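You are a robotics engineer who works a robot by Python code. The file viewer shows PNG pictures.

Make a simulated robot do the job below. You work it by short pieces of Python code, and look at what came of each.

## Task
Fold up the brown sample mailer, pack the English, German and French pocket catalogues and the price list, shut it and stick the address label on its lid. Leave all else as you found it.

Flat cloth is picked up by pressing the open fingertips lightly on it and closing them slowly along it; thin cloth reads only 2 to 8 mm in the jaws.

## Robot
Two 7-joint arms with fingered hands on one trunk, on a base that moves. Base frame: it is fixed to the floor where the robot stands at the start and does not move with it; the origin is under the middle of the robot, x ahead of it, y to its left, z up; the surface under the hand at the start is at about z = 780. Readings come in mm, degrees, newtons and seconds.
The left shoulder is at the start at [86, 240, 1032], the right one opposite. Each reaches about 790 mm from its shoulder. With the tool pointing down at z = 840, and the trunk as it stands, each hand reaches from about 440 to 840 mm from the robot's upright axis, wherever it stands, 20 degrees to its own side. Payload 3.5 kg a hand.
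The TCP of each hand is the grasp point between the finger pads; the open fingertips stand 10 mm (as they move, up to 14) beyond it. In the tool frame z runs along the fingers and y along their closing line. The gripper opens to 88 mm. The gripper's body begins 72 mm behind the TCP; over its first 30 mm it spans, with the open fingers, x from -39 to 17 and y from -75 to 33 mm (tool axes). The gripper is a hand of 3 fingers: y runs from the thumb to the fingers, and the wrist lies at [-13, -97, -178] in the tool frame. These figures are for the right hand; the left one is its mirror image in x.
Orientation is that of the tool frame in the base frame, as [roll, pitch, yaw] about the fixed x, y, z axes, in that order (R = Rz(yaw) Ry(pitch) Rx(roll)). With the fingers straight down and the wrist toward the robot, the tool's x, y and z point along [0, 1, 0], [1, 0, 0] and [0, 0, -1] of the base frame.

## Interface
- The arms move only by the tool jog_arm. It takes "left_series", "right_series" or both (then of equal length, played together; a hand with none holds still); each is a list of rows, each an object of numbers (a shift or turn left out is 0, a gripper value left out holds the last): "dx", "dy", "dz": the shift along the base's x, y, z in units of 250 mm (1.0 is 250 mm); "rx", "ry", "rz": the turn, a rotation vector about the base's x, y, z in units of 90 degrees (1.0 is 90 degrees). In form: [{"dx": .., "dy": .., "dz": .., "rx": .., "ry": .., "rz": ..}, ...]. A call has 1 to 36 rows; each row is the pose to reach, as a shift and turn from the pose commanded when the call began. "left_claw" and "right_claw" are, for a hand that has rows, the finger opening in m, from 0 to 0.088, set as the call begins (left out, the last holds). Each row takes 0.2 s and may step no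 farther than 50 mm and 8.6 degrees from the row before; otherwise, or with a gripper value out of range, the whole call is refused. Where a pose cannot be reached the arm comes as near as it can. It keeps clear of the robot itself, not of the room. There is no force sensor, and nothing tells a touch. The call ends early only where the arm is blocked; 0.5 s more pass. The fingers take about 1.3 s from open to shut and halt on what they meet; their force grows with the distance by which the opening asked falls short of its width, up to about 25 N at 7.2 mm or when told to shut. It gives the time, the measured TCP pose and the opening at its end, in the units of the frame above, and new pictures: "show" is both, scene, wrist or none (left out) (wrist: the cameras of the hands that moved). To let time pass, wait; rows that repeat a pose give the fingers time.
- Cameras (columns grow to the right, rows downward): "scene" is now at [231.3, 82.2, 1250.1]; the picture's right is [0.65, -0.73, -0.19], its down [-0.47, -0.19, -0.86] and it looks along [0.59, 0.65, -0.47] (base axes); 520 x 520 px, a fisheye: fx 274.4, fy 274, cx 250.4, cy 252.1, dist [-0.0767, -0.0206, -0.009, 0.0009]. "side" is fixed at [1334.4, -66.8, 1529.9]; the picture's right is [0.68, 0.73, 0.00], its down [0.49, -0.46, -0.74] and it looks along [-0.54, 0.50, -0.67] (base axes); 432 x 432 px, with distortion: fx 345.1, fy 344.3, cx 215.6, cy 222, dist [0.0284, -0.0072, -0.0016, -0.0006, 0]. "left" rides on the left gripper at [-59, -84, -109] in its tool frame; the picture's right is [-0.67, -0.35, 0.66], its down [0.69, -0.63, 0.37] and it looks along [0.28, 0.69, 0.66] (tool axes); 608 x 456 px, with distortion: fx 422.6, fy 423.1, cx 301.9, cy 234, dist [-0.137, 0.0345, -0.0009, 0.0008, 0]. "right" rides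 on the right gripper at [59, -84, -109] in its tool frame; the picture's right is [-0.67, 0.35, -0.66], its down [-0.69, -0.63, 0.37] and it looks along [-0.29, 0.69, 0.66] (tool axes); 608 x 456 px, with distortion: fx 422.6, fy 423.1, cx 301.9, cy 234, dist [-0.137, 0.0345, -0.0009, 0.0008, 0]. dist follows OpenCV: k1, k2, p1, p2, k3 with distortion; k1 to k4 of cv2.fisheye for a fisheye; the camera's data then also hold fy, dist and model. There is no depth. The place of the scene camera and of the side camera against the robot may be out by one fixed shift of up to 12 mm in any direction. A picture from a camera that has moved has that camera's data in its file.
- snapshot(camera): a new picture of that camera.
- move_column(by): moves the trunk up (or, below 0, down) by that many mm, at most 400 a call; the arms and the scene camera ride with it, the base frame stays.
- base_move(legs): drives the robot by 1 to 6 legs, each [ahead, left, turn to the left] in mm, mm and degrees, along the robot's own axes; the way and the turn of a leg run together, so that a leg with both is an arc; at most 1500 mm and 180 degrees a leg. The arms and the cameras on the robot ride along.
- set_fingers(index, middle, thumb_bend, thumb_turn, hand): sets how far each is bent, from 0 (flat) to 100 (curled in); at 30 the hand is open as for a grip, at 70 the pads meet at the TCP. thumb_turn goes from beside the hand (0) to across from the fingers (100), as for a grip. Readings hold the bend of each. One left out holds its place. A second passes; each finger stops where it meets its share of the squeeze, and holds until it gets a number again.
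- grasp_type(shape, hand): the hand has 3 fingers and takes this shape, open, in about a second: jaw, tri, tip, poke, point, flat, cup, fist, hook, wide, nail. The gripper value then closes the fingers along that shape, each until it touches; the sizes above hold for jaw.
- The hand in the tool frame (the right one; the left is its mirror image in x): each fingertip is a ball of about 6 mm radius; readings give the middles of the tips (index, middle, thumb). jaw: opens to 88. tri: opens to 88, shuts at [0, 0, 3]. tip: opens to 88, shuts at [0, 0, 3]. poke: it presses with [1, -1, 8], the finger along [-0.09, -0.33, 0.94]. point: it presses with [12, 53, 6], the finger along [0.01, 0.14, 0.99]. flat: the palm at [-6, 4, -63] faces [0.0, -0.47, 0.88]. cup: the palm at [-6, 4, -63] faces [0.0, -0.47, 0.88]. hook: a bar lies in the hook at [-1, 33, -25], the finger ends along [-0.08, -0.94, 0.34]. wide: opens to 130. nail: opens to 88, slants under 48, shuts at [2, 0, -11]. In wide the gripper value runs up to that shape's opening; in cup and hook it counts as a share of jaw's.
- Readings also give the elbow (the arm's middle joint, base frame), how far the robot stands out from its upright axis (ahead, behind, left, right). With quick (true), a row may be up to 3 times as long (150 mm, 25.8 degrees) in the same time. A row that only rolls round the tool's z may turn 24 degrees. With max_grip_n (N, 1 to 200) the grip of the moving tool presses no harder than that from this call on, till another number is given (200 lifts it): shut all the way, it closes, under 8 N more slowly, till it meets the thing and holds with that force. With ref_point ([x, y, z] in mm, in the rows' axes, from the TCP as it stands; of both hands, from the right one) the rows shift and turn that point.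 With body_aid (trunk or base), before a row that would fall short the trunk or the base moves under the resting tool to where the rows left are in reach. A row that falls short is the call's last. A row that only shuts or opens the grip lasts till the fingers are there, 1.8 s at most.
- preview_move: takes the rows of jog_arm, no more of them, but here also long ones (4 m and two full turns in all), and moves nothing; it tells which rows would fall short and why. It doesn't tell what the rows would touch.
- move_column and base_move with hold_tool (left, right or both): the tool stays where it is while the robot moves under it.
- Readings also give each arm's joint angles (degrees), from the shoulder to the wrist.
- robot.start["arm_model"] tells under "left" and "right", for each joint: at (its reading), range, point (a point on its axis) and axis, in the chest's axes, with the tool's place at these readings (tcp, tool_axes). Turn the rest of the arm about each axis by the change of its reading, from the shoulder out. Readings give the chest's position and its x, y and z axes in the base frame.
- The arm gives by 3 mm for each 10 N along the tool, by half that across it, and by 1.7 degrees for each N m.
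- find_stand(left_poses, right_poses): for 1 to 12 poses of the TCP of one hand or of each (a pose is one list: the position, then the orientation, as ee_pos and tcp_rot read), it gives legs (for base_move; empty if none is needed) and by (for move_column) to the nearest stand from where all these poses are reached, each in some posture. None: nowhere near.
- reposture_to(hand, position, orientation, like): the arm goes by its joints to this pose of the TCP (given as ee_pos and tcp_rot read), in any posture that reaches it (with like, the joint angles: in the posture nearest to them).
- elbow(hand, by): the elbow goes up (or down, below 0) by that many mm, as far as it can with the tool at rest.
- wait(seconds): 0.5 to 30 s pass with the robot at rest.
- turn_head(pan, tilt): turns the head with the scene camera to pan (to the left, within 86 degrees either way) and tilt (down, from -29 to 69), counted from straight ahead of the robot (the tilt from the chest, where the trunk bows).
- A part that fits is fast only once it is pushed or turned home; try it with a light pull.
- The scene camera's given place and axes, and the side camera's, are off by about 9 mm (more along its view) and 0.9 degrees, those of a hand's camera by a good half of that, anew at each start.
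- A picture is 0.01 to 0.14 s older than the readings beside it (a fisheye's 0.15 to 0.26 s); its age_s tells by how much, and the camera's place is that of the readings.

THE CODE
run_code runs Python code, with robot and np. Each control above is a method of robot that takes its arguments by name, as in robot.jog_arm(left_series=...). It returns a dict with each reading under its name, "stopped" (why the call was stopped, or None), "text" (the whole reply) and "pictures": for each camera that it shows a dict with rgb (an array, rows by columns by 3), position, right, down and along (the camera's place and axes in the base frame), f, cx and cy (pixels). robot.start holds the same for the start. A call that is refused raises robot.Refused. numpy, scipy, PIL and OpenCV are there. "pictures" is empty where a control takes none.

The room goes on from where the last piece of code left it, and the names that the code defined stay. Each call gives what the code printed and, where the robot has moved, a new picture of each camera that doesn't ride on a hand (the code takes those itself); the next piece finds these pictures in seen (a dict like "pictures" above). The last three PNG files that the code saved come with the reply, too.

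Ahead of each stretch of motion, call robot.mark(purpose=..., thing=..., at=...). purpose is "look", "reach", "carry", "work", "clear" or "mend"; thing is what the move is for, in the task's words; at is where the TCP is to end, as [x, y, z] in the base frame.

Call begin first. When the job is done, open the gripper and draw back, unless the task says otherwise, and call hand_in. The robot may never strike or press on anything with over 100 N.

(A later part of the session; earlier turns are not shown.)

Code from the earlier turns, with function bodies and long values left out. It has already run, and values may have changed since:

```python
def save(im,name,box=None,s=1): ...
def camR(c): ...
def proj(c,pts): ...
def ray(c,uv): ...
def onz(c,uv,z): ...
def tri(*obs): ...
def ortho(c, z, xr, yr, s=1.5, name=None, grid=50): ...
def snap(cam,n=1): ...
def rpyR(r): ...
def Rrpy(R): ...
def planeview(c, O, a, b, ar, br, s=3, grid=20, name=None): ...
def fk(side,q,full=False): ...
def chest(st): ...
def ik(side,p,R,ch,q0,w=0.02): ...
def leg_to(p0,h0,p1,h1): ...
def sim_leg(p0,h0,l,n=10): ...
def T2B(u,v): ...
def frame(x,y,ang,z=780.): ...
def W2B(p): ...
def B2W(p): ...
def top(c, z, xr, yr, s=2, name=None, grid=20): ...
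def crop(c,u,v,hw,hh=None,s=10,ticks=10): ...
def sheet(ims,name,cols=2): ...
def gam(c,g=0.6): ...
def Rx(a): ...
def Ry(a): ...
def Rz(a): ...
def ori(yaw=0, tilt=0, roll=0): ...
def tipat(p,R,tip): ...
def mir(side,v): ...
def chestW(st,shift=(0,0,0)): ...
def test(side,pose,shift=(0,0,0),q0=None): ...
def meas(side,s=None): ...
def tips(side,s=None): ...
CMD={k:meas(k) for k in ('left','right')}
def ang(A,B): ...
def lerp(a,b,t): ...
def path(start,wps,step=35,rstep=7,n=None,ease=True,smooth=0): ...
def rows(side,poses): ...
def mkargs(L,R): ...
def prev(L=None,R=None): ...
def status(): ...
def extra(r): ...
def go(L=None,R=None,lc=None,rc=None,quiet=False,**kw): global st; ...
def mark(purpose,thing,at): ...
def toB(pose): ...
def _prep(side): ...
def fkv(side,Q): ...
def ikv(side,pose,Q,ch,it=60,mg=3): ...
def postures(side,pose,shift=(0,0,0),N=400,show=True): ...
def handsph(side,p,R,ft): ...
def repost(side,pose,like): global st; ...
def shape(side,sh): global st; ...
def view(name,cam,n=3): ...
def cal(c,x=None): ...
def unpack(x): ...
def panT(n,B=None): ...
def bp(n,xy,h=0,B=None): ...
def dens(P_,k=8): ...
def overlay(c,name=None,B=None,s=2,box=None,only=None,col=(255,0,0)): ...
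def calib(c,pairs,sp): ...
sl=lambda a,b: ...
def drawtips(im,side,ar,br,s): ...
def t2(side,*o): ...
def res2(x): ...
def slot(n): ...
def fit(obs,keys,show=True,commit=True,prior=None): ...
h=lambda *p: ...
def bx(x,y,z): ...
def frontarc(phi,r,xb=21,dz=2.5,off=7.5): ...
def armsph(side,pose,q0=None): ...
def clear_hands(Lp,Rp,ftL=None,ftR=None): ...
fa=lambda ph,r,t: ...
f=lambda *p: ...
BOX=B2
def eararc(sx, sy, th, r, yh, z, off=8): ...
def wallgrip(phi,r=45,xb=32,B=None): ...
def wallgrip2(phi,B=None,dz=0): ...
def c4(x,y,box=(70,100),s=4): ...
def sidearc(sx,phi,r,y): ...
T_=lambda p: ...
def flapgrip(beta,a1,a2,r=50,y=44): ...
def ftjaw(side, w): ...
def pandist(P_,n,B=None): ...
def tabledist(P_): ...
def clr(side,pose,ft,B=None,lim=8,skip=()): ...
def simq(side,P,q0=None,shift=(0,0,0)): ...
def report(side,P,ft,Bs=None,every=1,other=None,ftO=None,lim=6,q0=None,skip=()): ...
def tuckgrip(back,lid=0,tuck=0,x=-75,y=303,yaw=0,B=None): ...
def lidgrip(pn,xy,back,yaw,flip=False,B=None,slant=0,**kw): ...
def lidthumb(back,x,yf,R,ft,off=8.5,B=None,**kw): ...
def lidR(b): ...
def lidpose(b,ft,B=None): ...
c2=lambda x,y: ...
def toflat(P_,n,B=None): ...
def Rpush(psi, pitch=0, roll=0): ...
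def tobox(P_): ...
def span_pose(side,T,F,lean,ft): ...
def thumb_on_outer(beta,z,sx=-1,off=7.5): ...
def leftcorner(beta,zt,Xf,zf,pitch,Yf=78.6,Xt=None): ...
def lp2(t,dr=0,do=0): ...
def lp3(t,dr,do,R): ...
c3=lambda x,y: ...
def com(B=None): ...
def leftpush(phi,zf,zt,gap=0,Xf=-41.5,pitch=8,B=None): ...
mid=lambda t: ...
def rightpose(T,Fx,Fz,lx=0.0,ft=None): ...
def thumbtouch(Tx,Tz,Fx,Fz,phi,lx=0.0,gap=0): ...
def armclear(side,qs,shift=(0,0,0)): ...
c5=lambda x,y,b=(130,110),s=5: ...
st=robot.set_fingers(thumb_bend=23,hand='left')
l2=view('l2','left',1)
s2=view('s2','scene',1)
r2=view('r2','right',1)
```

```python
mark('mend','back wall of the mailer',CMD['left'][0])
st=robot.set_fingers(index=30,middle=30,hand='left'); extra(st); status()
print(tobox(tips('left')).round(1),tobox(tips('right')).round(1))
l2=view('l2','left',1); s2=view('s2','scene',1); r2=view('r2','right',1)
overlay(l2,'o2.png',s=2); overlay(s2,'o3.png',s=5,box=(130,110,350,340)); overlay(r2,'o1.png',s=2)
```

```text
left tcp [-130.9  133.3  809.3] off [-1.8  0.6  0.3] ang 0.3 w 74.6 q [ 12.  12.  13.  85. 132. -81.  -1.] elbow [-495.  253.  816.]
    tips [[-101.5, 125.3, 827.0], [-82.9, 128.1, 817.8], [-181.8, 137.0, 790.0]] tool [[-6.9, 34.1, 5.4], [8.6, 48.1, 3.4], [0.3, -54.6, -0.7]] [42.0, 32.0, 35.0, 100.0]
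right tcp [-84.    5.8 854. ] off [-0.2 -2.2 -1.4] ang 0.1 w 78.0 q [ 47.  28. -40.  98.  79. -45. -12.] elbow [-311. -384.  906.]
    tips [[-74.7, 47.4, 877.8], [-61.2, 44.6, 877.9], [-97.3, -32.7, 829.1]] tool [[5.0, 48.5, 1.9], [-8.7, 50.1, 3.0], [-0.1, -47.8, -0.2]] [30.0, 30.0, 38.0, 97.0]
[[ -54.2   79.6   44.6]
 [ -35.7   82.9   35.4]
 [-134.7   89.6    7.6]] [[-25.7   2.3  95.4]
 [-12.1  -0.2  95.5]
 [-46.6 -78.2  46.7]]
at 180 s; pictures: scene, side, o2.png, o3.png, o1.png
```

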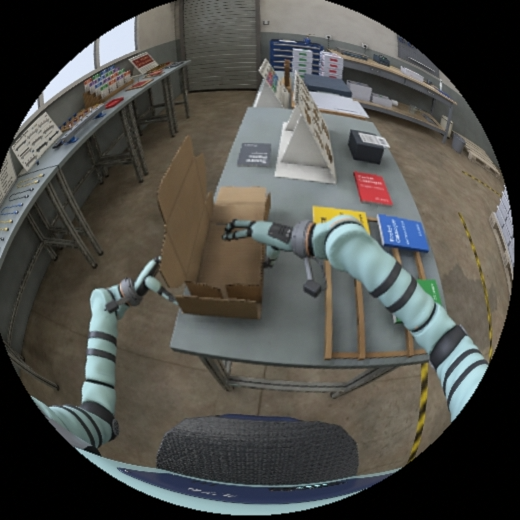

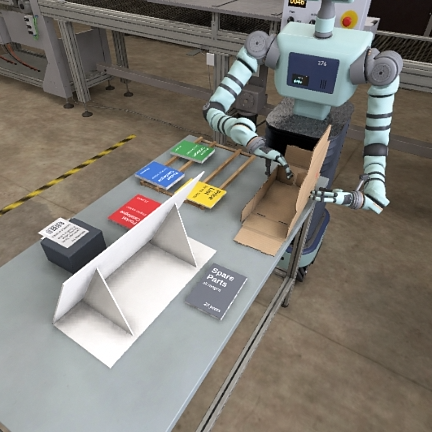

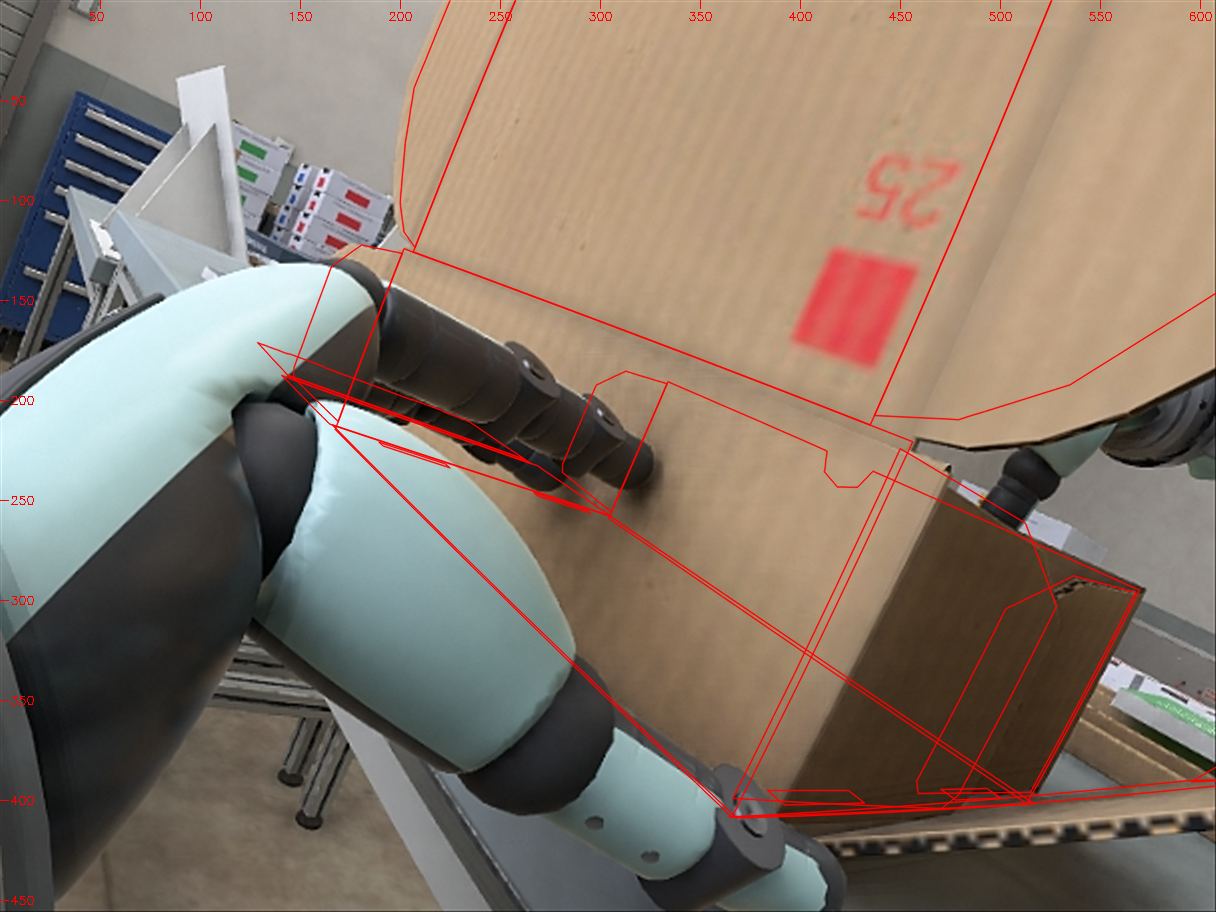

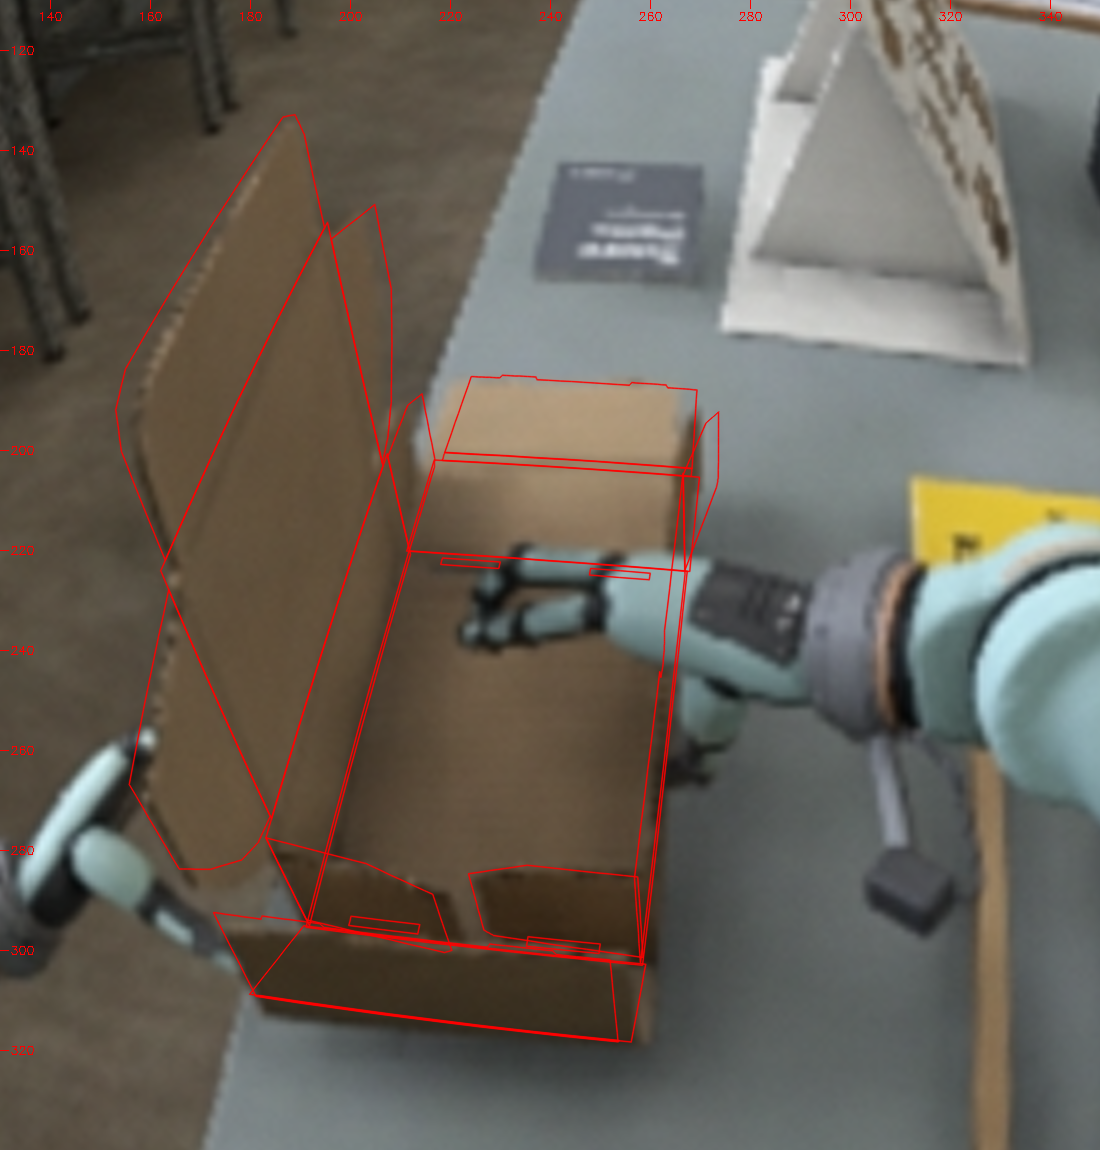

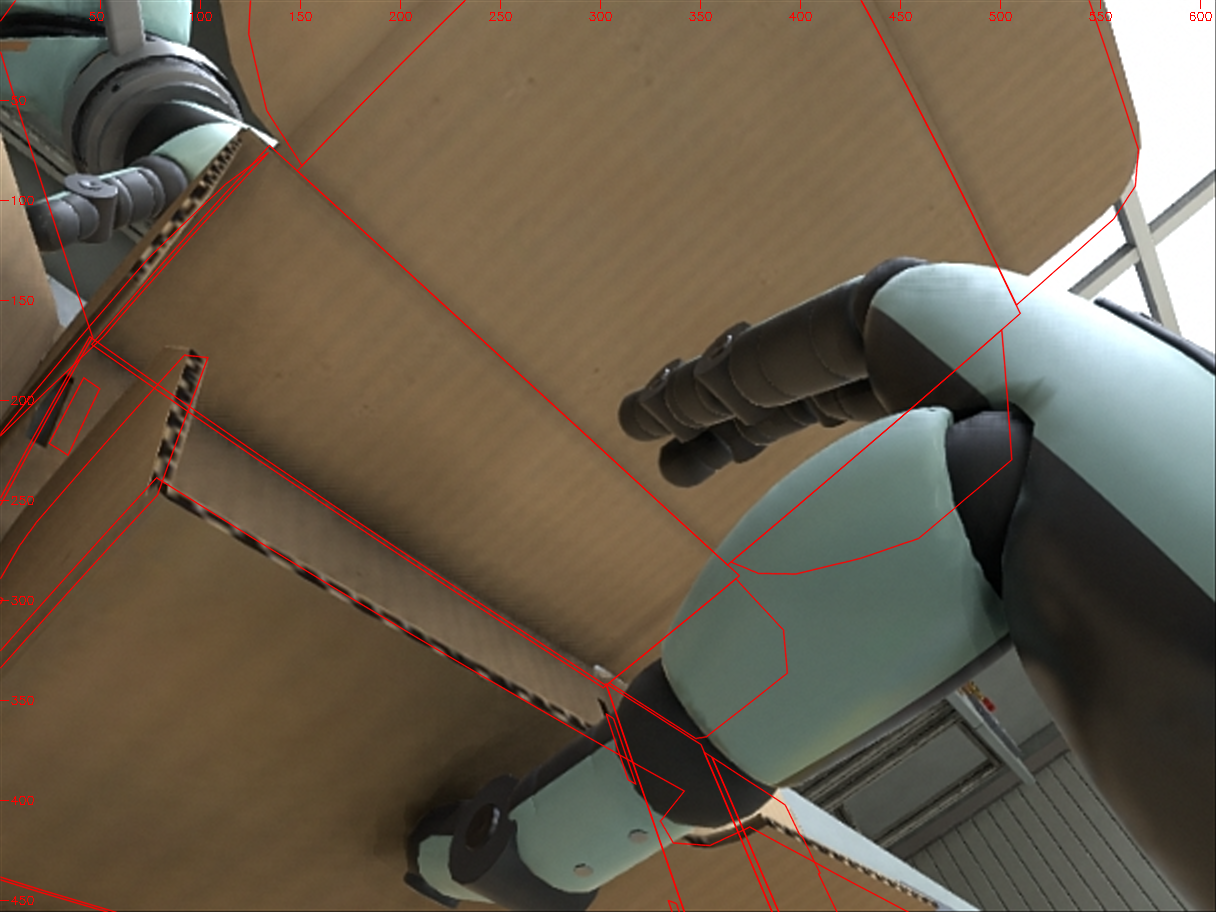

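```python
B0=dict(BOX,x=-46.1,y=42.4,a=-3.7)
def with_box(B,f,*a,**k):
    old=dict(BOX); BOX.update(B)
    try: return f(*a,**k)
    finally: BOX.clear(); BOX.update(old)
mark('reach','near side wall of the mailer',CMD['left'][0])
st=robot.set_fingers(thumb_bend=11,hand='left'); extra(st); status()
fT=np.array(st['left_fingertips'])[2]; fI=np.array([-5.5,41,4.]); 
def lcorner(F,psi,zt,fI,fT,pitch=8):
    # index at F; thumb at height zt; psi = heading of the tool in the box frame
    S=np.linalg.norm(fI-fT); hd=np.sqrt(S*S-(F[2]-zt)**2); a=np.radians(psi); p=np.radians(pitch)
    T=(F[0]+hd*np.sin(a),F[1]-hd*np.cos(a),zt)
    return span_pose('left',T,F,(np.cos(a)*np.cos(p),np.sin(a)*np.cos(p),-np.sin(p)),np.array([fI,fI,fT]))
pI=with_box(B0,tobox,CMD['left'][0]+CMD['left'][1]@fI); pT=with_box(B0,tobox,CMD['left'][0]+CMD['left'][1]@fT); print(pI,pT)
psi0=-90+np.degrees(np.arctan2(pI[1]-pT[1],pI[0]-pT[0])); print(psi0)
for pit in (4,6,8,10): print(pit,ang(with_box(B0,lcorner,pI,psi0,pT[2],fI,fT,pit)[1],CMD['left'][1]))
L1=[with_box(B0,lcorner,pI+[-0.1*(ps-psi0),-0.02*(ps-psi0),0],ps,zt,fI,fT) for ps,zt in ((psi0+2,9.5),(-88,10.5),(-82,11),(-76,13),(-71,18),(-67,23),(-65,26))]
print([round(ang(a[1],b[1]),1) for a,b in zip([CMD['left']]+L1,L1)],[with_box(B0,tobox,p+R@fT).round().tolist() for p,R in L1])
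L1=path(CMD['left'],L1,step=10,rstep=5.5)
go(L=L1)
print(tobox(tips('left')).round(1),tobox(tips('right')).round(1))
l2=view('l2','left',1); s2=view('s2','scene',1); r2=view('r2','right',1)
overlay(l2,'o2.png',s=2); overlay(s2,'o3.png',s=5,box=(130,110,350,340)); overlay(r2,'o1.png',s=2)
```

```text
left tcp [-130.7  133.3  809.3] off [-1.7  0.7  0.3] ang 0.3 w 81.6 q [ 12.  12.  13.  85. 132. -81.  -1.] elbow [-495.  253.  816.]
    tips [[-100.4, 126.0, 820.2], [-81.5, 128.9, 818.2], [-189.7, 141.8, 786.3]] tool [[-0.1, 32.6, 5.6], [8.7, 49.4, 2.6], [1.3, -63.7, -4.8]] [42.0, 30.0, 2.0, 97.0]
right tcp [-84.1   5.7 854. ] off [-0.4 -2.2 -1.4] ang 0.2 w 78.8 q [ 47.  28. -40.  98.  79. -45. -12.] elbow [-311. -384.  906.]
    tips [[-74.9, 47.3, 877.8], [-61.3, 44.6, 877.9], [-98.2, -32.5, 828.2]] tool [[5.0, 48.5, 1.9], [-8.7, 50.1, 3.0], [0.8, -48.2, 0.5]] [30.0, 30.0, 38.0, 97.0]
[-51.9  80.1  45.6] [-148.    89.6    3.6]
-95.69598183459637
4 5.951875735734265
6 4.115732848347191
8 2.277464040371691
10 0.436369210744362
[np.float64(4.2), np.float64(5.7), np.float64(6.0), np.float64(6.1), np.float64(5.8), np.float64(4.9), np.float64(2.6)] [[-151.0, 86.0, 10.0], [-152.0, 76.0, 10.0], [-152.0, 66.0, 11.0], [-151.0, 55.0, 13.0], [-150.0, 46.0, 18.0], [-149.0, 39.0, 23.0], [-149.0, 36.0, 26.0]]
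  >> left joints allow a turn about the tool's z of: [0.0, 0.0]
left tcp [-132.1  110.1  818.9] off [ 1.6 -1.3  1.3] ang 0.5 w 92.9 q [ -5.  13.  -4. 111.  92. -24.  12.] elbow [-591.  244.  820.]
    tips [[-93.9, 124.5, 823.3], [-84.9, 130.4, 816.4], [-194.3, 86.3, 809.9]] tool [[0.4, 40.8, 4.6], [8.8, 50.5, 4.4], [1.0, -66.9, -6.9]] [37.0, 30.0, 1.0, 96.0]
right tcp [-83.7   6.4 854.3] off [ 0.1 -1.5 -1.1] ang 0.2 w 78.1 q [ 47.  28. -40.  97.  80. -45. -13.] elbow [-310. -380.  904.]
    tips [[-74.5, 48.0, 878.2], [-61.0, 45.2, 878.3], [-95.9, -31.9, 829.0]] tool [[5.0, 48.5, 1.9], [-8.7, 50.1, 3.0], [-1.0, -47.5, 0.3]] [30.0, 30.0, 38.0, 97.0]
[[ -46.6   79.    40.9]
 [ -37.7   85.1   34. ]
 [-146.2   38.6   27.5]] [[-25.6   3.   95.8]
 [-11.9   0.5  95.9]
 [-45.1 -77.4  46.6]]
at 184 s; pictures: scene, side, o2.png, o3.png, o1.png
```

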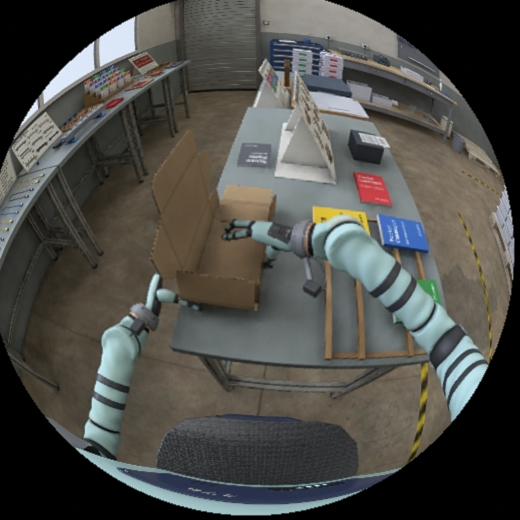

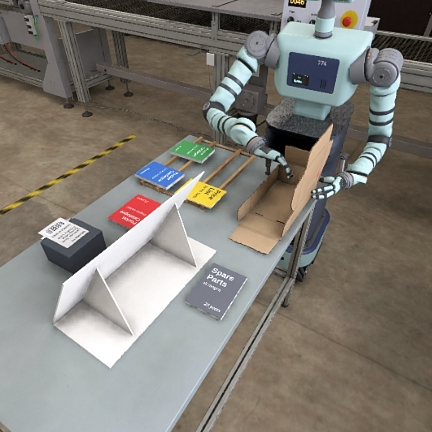

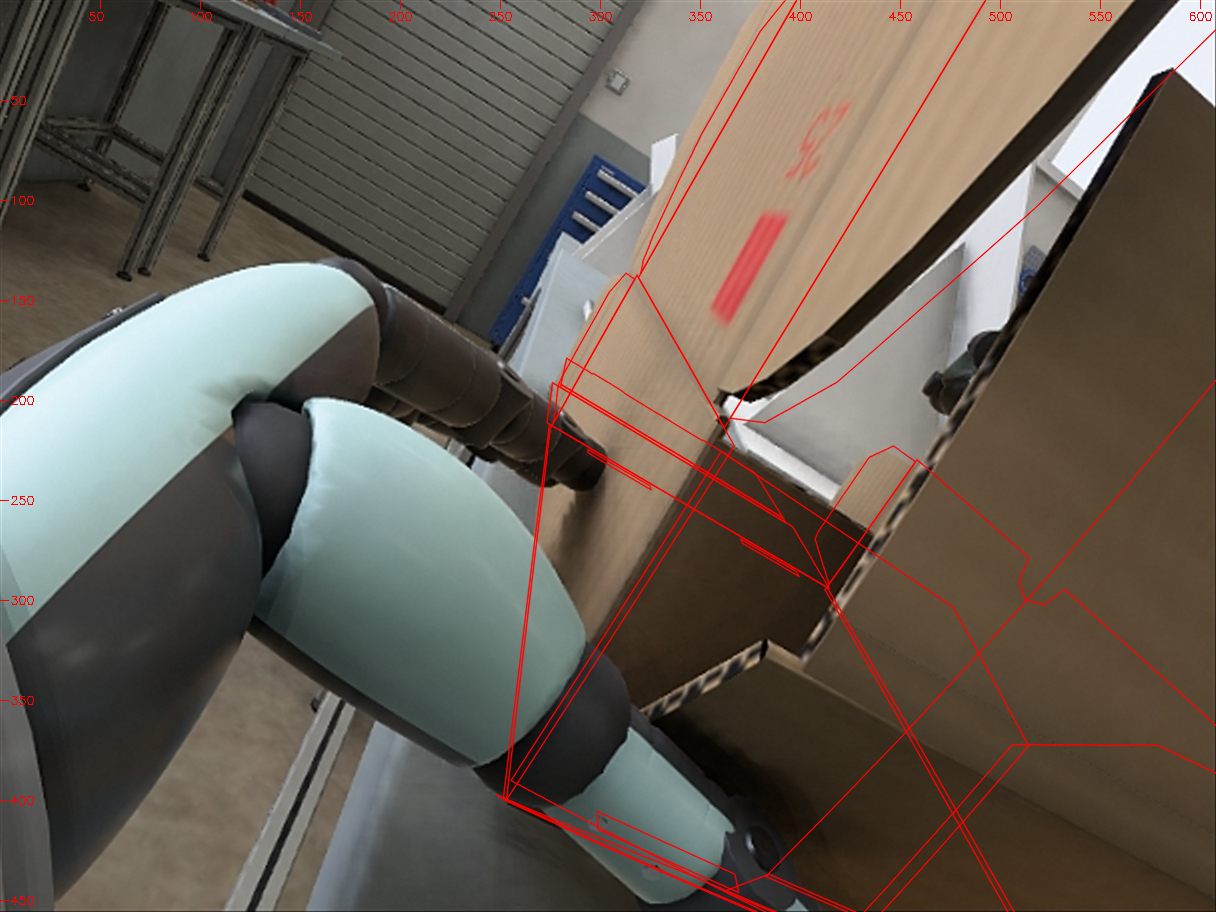

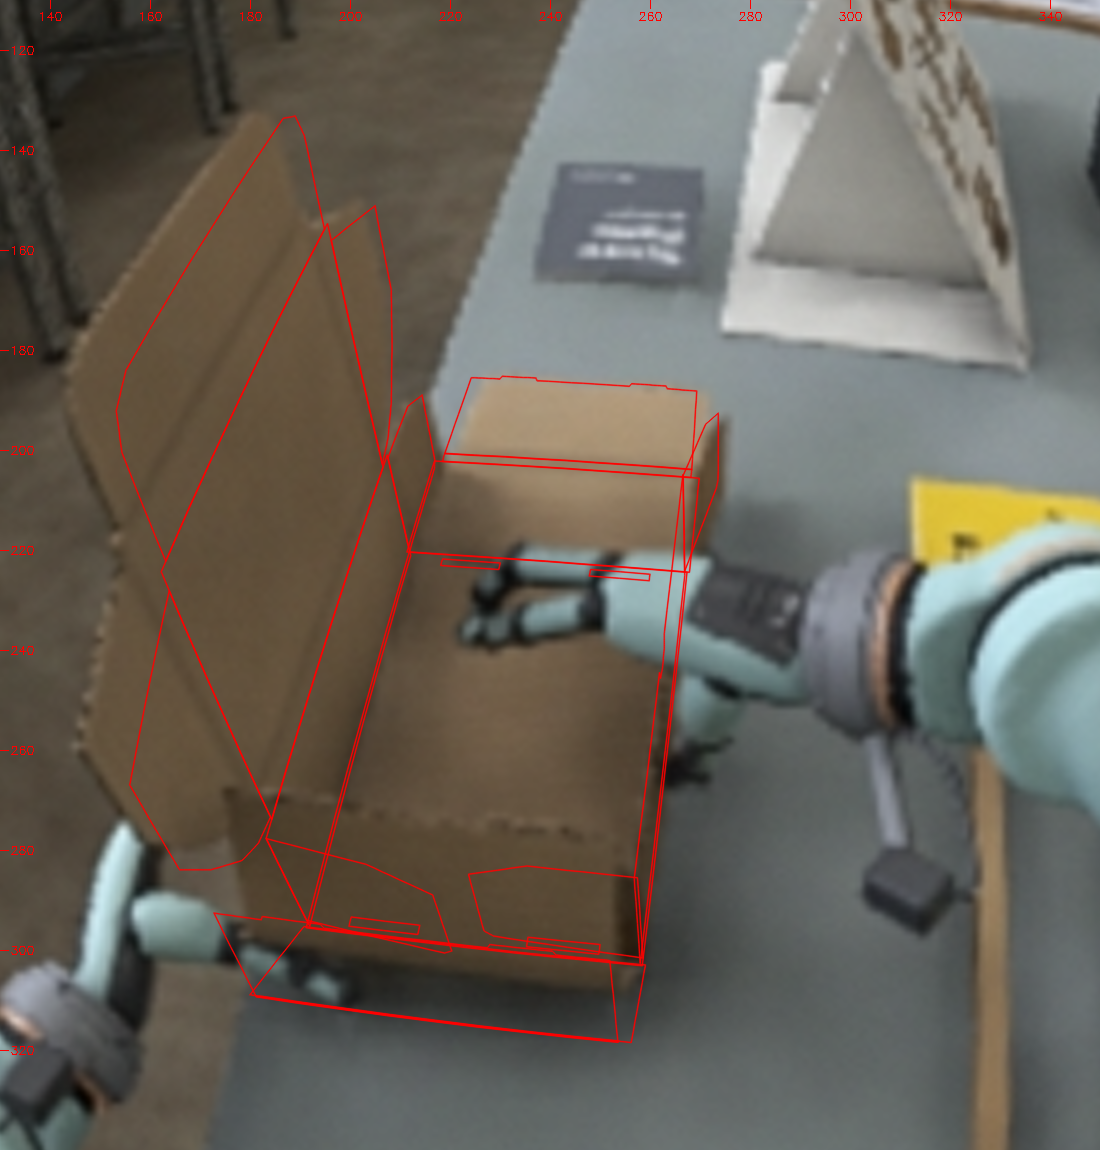

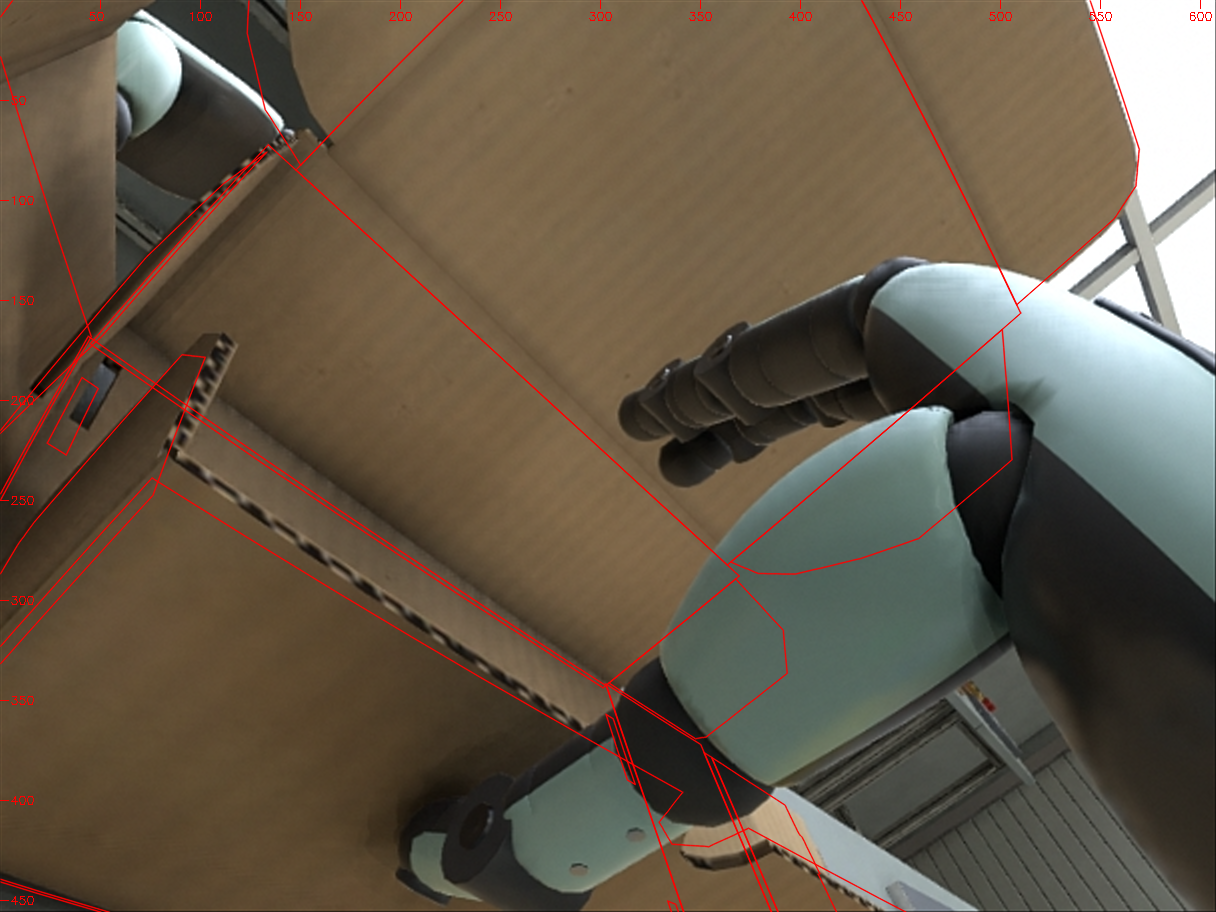

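```python
BOX.setdefault('pitch',0)
fit([(s2,('lid',(-99.5,280.8)),c5(118,541)),(s2,('dF',(160,252)),c5(368,201)),(s2,('dN',(-160,252)),c5(77,746)),(s2,('lid',(99.5,280.8)),c5(311,222)),
     (l2,('back',(-108.2,141.3)),h(723,426)),(l2,('lid',(-99.5,141.3)),h(722,394)),(r2,('lid',(-99.5,141.3)),h(332,146)),
     (s2,('outF',(179.7,72.5)),c5(455,474)),(s2,('inF',(254.2,-66)),c5(712,394)),(s2,('inF',(254.2,66)),c5(485,381)),
     (s2,('outN',(-179.7,-72.5)),c5(632,988)),(s2,('inN',(-254.2,66)),c5(226,790)),(s2,('inN',(-254.2,-66)),c5(620,840)),(l2,('outN',(-179.7,72.5)),h(768,645)),(l2,('inN',(-254.2,66)),h(1163,72)),
     (r2,slot('NB++'),h(122,366)),(r2,slot('NB+-'),h(88,428)),(r2,('front',(-108.2,-140.5)),h(175,452))],['x','y','a','back','lid','front','outN','inN','pitch','dz'])
print(tobox(tips('left')).round(1),tobox(tips('right')).round(1)); print(toflat(tips('left'),'back').round(1),toflat(tips('left'),'outN').round(1),toflat(tips('right'),'front').round(1))
overlay(l2,'o2.png',s=2); overlay(s2,'o3.png',s=5,box=(130,110,350,340))
```

```text
{'x': -49.5, 'y': 41.9, 'a': -2.3, 'back': 84.5, 'lid': -2.8, 'front': 91.6, 'outN': 52.6, 'inN': 29.8, 'pitch': 1.0, 'dz': 3.1} resid [[0.2, 1.8], [-1.6, 0.3], [2.4, 2.6], [-1.6, -0.9], [5.4, -11.6], [1.2, -2.5], [-8.0, 7.2], [-2.1, -2.8], [-0.7, 0.2], [-0.3, -0.5], [0.4, 1.4], [1.1, 1.6], [0.4, 0.9], [-1.1, 1.1], [-1.8, -3.3], [-6.0, 5.7], [-5.5, 6.6], [0.2, 0.0]]
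[[ -47.7   80.7   40.9]
 [ -39.    87.    34. ]
 [-146.6   38.5   27.5]] [[-25.3   5.   95.8]
 [-11.6   2.8  95.9]
 [-43.4 -75.7  46.6]]
[[ -48.3  110.1   -6.7]
 [ -39.5  103.9  -13.6]
 [-147.    91.    33.9]] [[-102.6   80.7   70.8]
 [ -91.9   87.    73.7]
 [-150.5   38.5  -16.7]] [[ -26.9 -166.7   72.7]
 [ -13.2 -166.9   70.5]
 [ -44.1 -115.    -6.6]]
at 184 s; pictures: o2.png, o3.png
```

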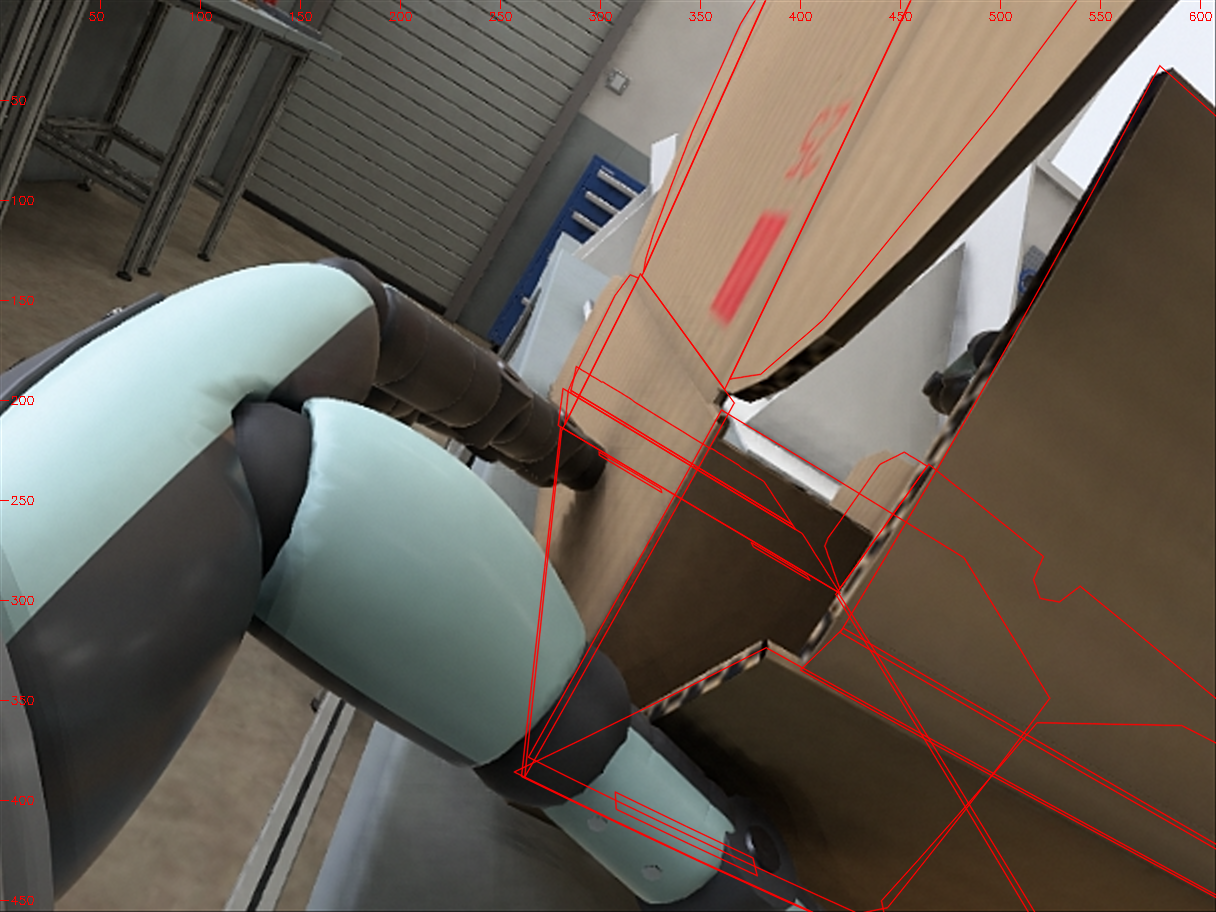

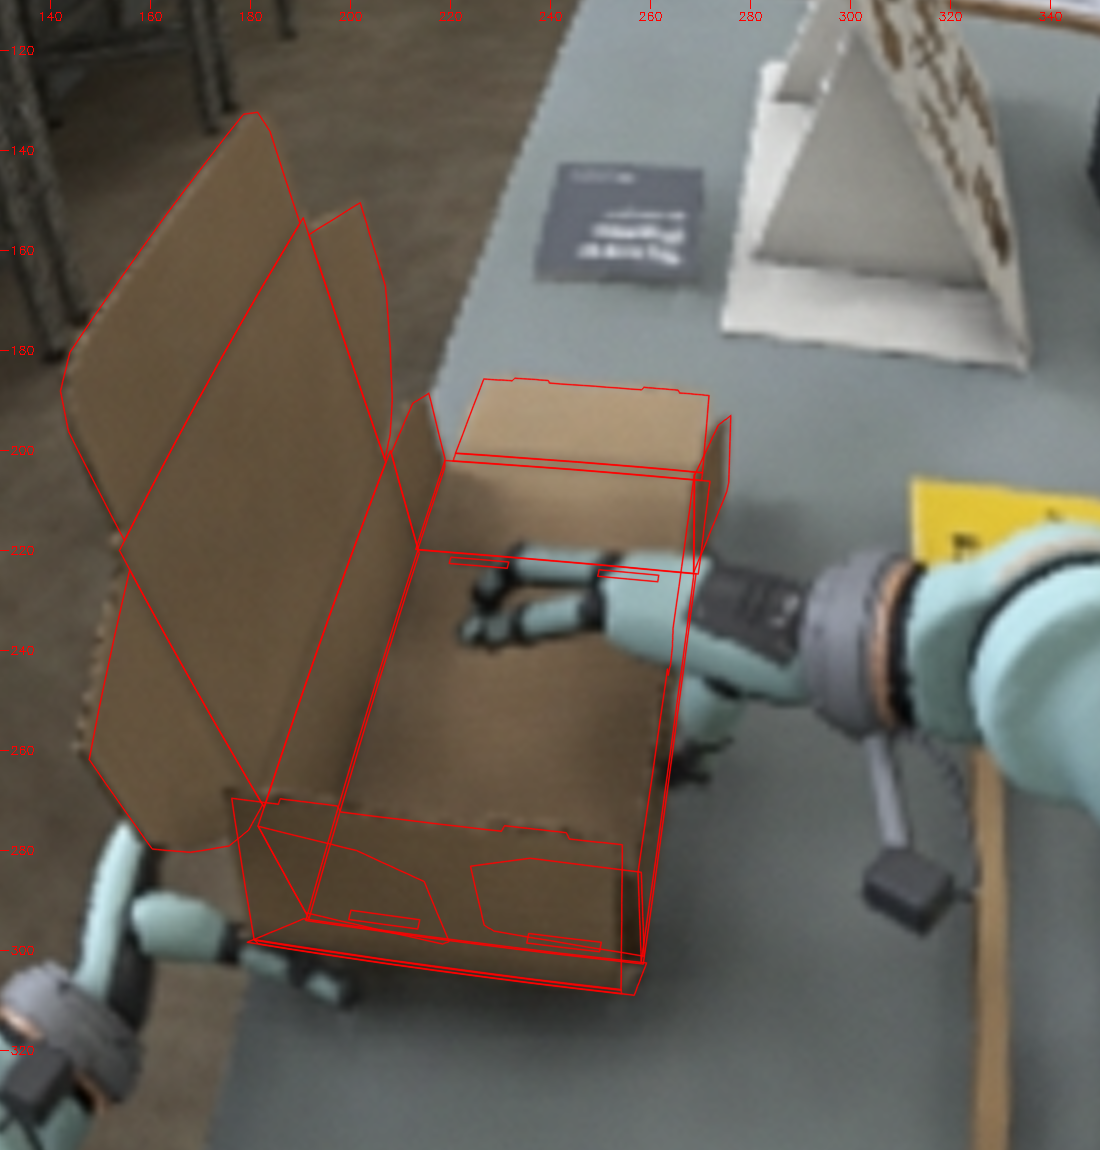

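```python
BOX.update(pitch=0,dz=0)
ftn=np.array(st['left_fingertips']); fI=ftn[0].copy(); fT=ftn[2].copy()
pI=tobox(CMD['left'][0]+CMD['left'][1]@fI); pT=tobox(CMD['left'][0]+CMD['left'][1]@fT)
psi0=-90+np.degrees(np.arctan2(pI[1]-pT[1],pI[0]-pT[0])); print(pI,pT,psi0,[round(ang(lcorner(pI,psi0,pT[2],fI,fT,p_)[1],CMD['left'][1]),1) for p_ in (4,6,8,10,12)])
L2=[]
for t,zt,pit in ((0.3,32,7),(0.6,41,7),(1,50,8)):
    ps=psi0+(-53-psi0)*t
    L2.append(lcorner(pI+np.array([-1.5,-4,0])*t,ps,zt,fI,fT,pit))
print([tobox(p+R@fT).round().tolist() for p,R in L2])
report('left',L2,ftn,[dict(BOX,outN=b,back=87,lid=-1) for b in (57,63,70)],lim=8)
ft2=ftn.copy(); ft2[2]=[0,-46,1.5]; print(tobox(L2[-1][0]+L2[-1][1]@ft2[2]),clr('left',L2[-1],ft2,dict(BOX,outN=89,back=88,lid=-1),8))
L2=path(CMD['left'],L2,step=10,rstep=4.5); print(len(L2)); r=prev(L=L2)
```

```text
[-49.3  81.7  39.7] [-148.3   40.1   26.1] -67.22199130227102 [np.float64(3.7), np.float64(1.7), np.float64(0.3), np.float64(2.3), np.float64(4.2)]
[[-146.0, 31.0, 32.0], [-143.0, 23.0, 41.0], [-137.0, 13.0, 50.0]]
0 [-133.  107.  820.] ['back:i_tip:0', 'outN:t1:-3', 'spN:t1:6'] hands 85.0 [ -6.  10.  -4. 113.  77. -22.  26.] err 0
1 [-132.  103.  823.] ['back:i_tip:-1', 'outN:t1:-4', 'spN:t1:-1', 'inN:t1:5'] hands 84.0 [ -7.   0.  -0. 117.  61. -29.  41.] err 0
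2 [-131.   99.  827.] ['back:i_tip:-3', 'outN:thenar:-3', 'spN:t1:-1', 'inN:thenar:4'] hands 83.0 [ -8. -12.   2. 120.  49. -37.  49.] err 0
[-115.9   20.9   48. ] ['back:i_tip:-2', 'ebN:t_tip:-6', 'outN:t_tip:-2']
6
every row is in reach
left fingertips at the last pose, as now bent (base frame): [[878.0, 815.0, 824.0], [892.0, 810.0, 814.0], [801.0, 872.0, 842.0]]
at 186 s; pictures: scene, side
```

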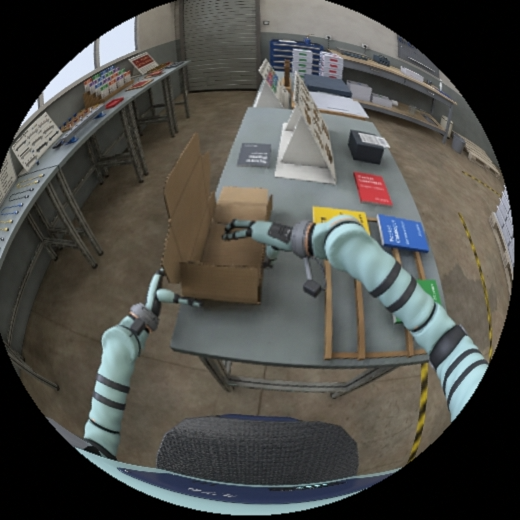

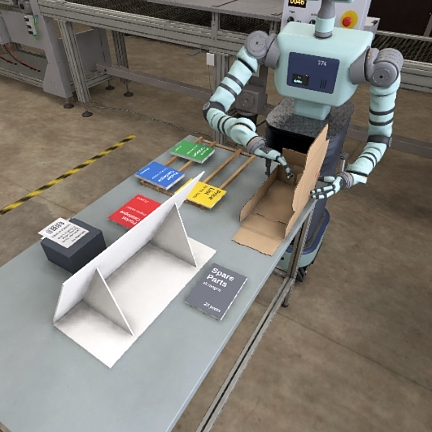

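```python
st=robot.wait(seconds=0.5); status(); print(st['t'])
print(tobox(tips('left')).round(1),tobox(tips('right')).round(1))
l2=view('l2','left',1); s2=view('s2','scene',1); r2=view('r2','right',1)
overlay(l2,'o2.png',s=2); overlay(s2,'o3.png',s=5,box=(130,110,350,340)); overlay(r2,'o1.png',s=2)
```

```text
left tcp [-132.   109.9  819. ] off [ 1.6 -1.6  1.4] ang 0.5 w 94.5 q [ -5.  13.  -4. 111.  92. -24.  12.] elbow [-591.  244.  820.]
    tips [[-89.6, 129.5, 824.2], [-84.4, 129.6, 815.6], [-188.7, 83.7, 820.1]] tool [[0.8, 47.0, 1.9], [9.6, 50.5, 5.2], [-9.0, -61.7, -3.5]] [32.0, 30.0, 15.0, 91.0]
right tcp [-83.8   6.6 854.3] off [-0.1 -1.4 -1.1] ang 0.2 w 78.1 q [ 47.  27. -40.  97.  79. -45. -13.] elbow [-314. -383.  906.]
    tips [[-74.6, 48.2, 878.1], [-61.1, 45.4, 878.2], [-97.6, -31.0, 828.9]] tool [[5.0, 48.5, 1.9], [-8.7, 50.1, 3.0], [0.7, -47.4, 0.6]] [30.0, 30.0, 38.0, 97.0]
188.9
[[ -43.6   85.8   41.8]
 [ -38.5   86.2   33.2]
 [-140.9   36.1   37.7]] [[-25.4   5.2  95.7]
 [-11.8   3.   95.8]
 [-45.2 -74.8  46.5]]
at 189 s; pictures: scene, side, o2.png, o3.png, o1.png
```

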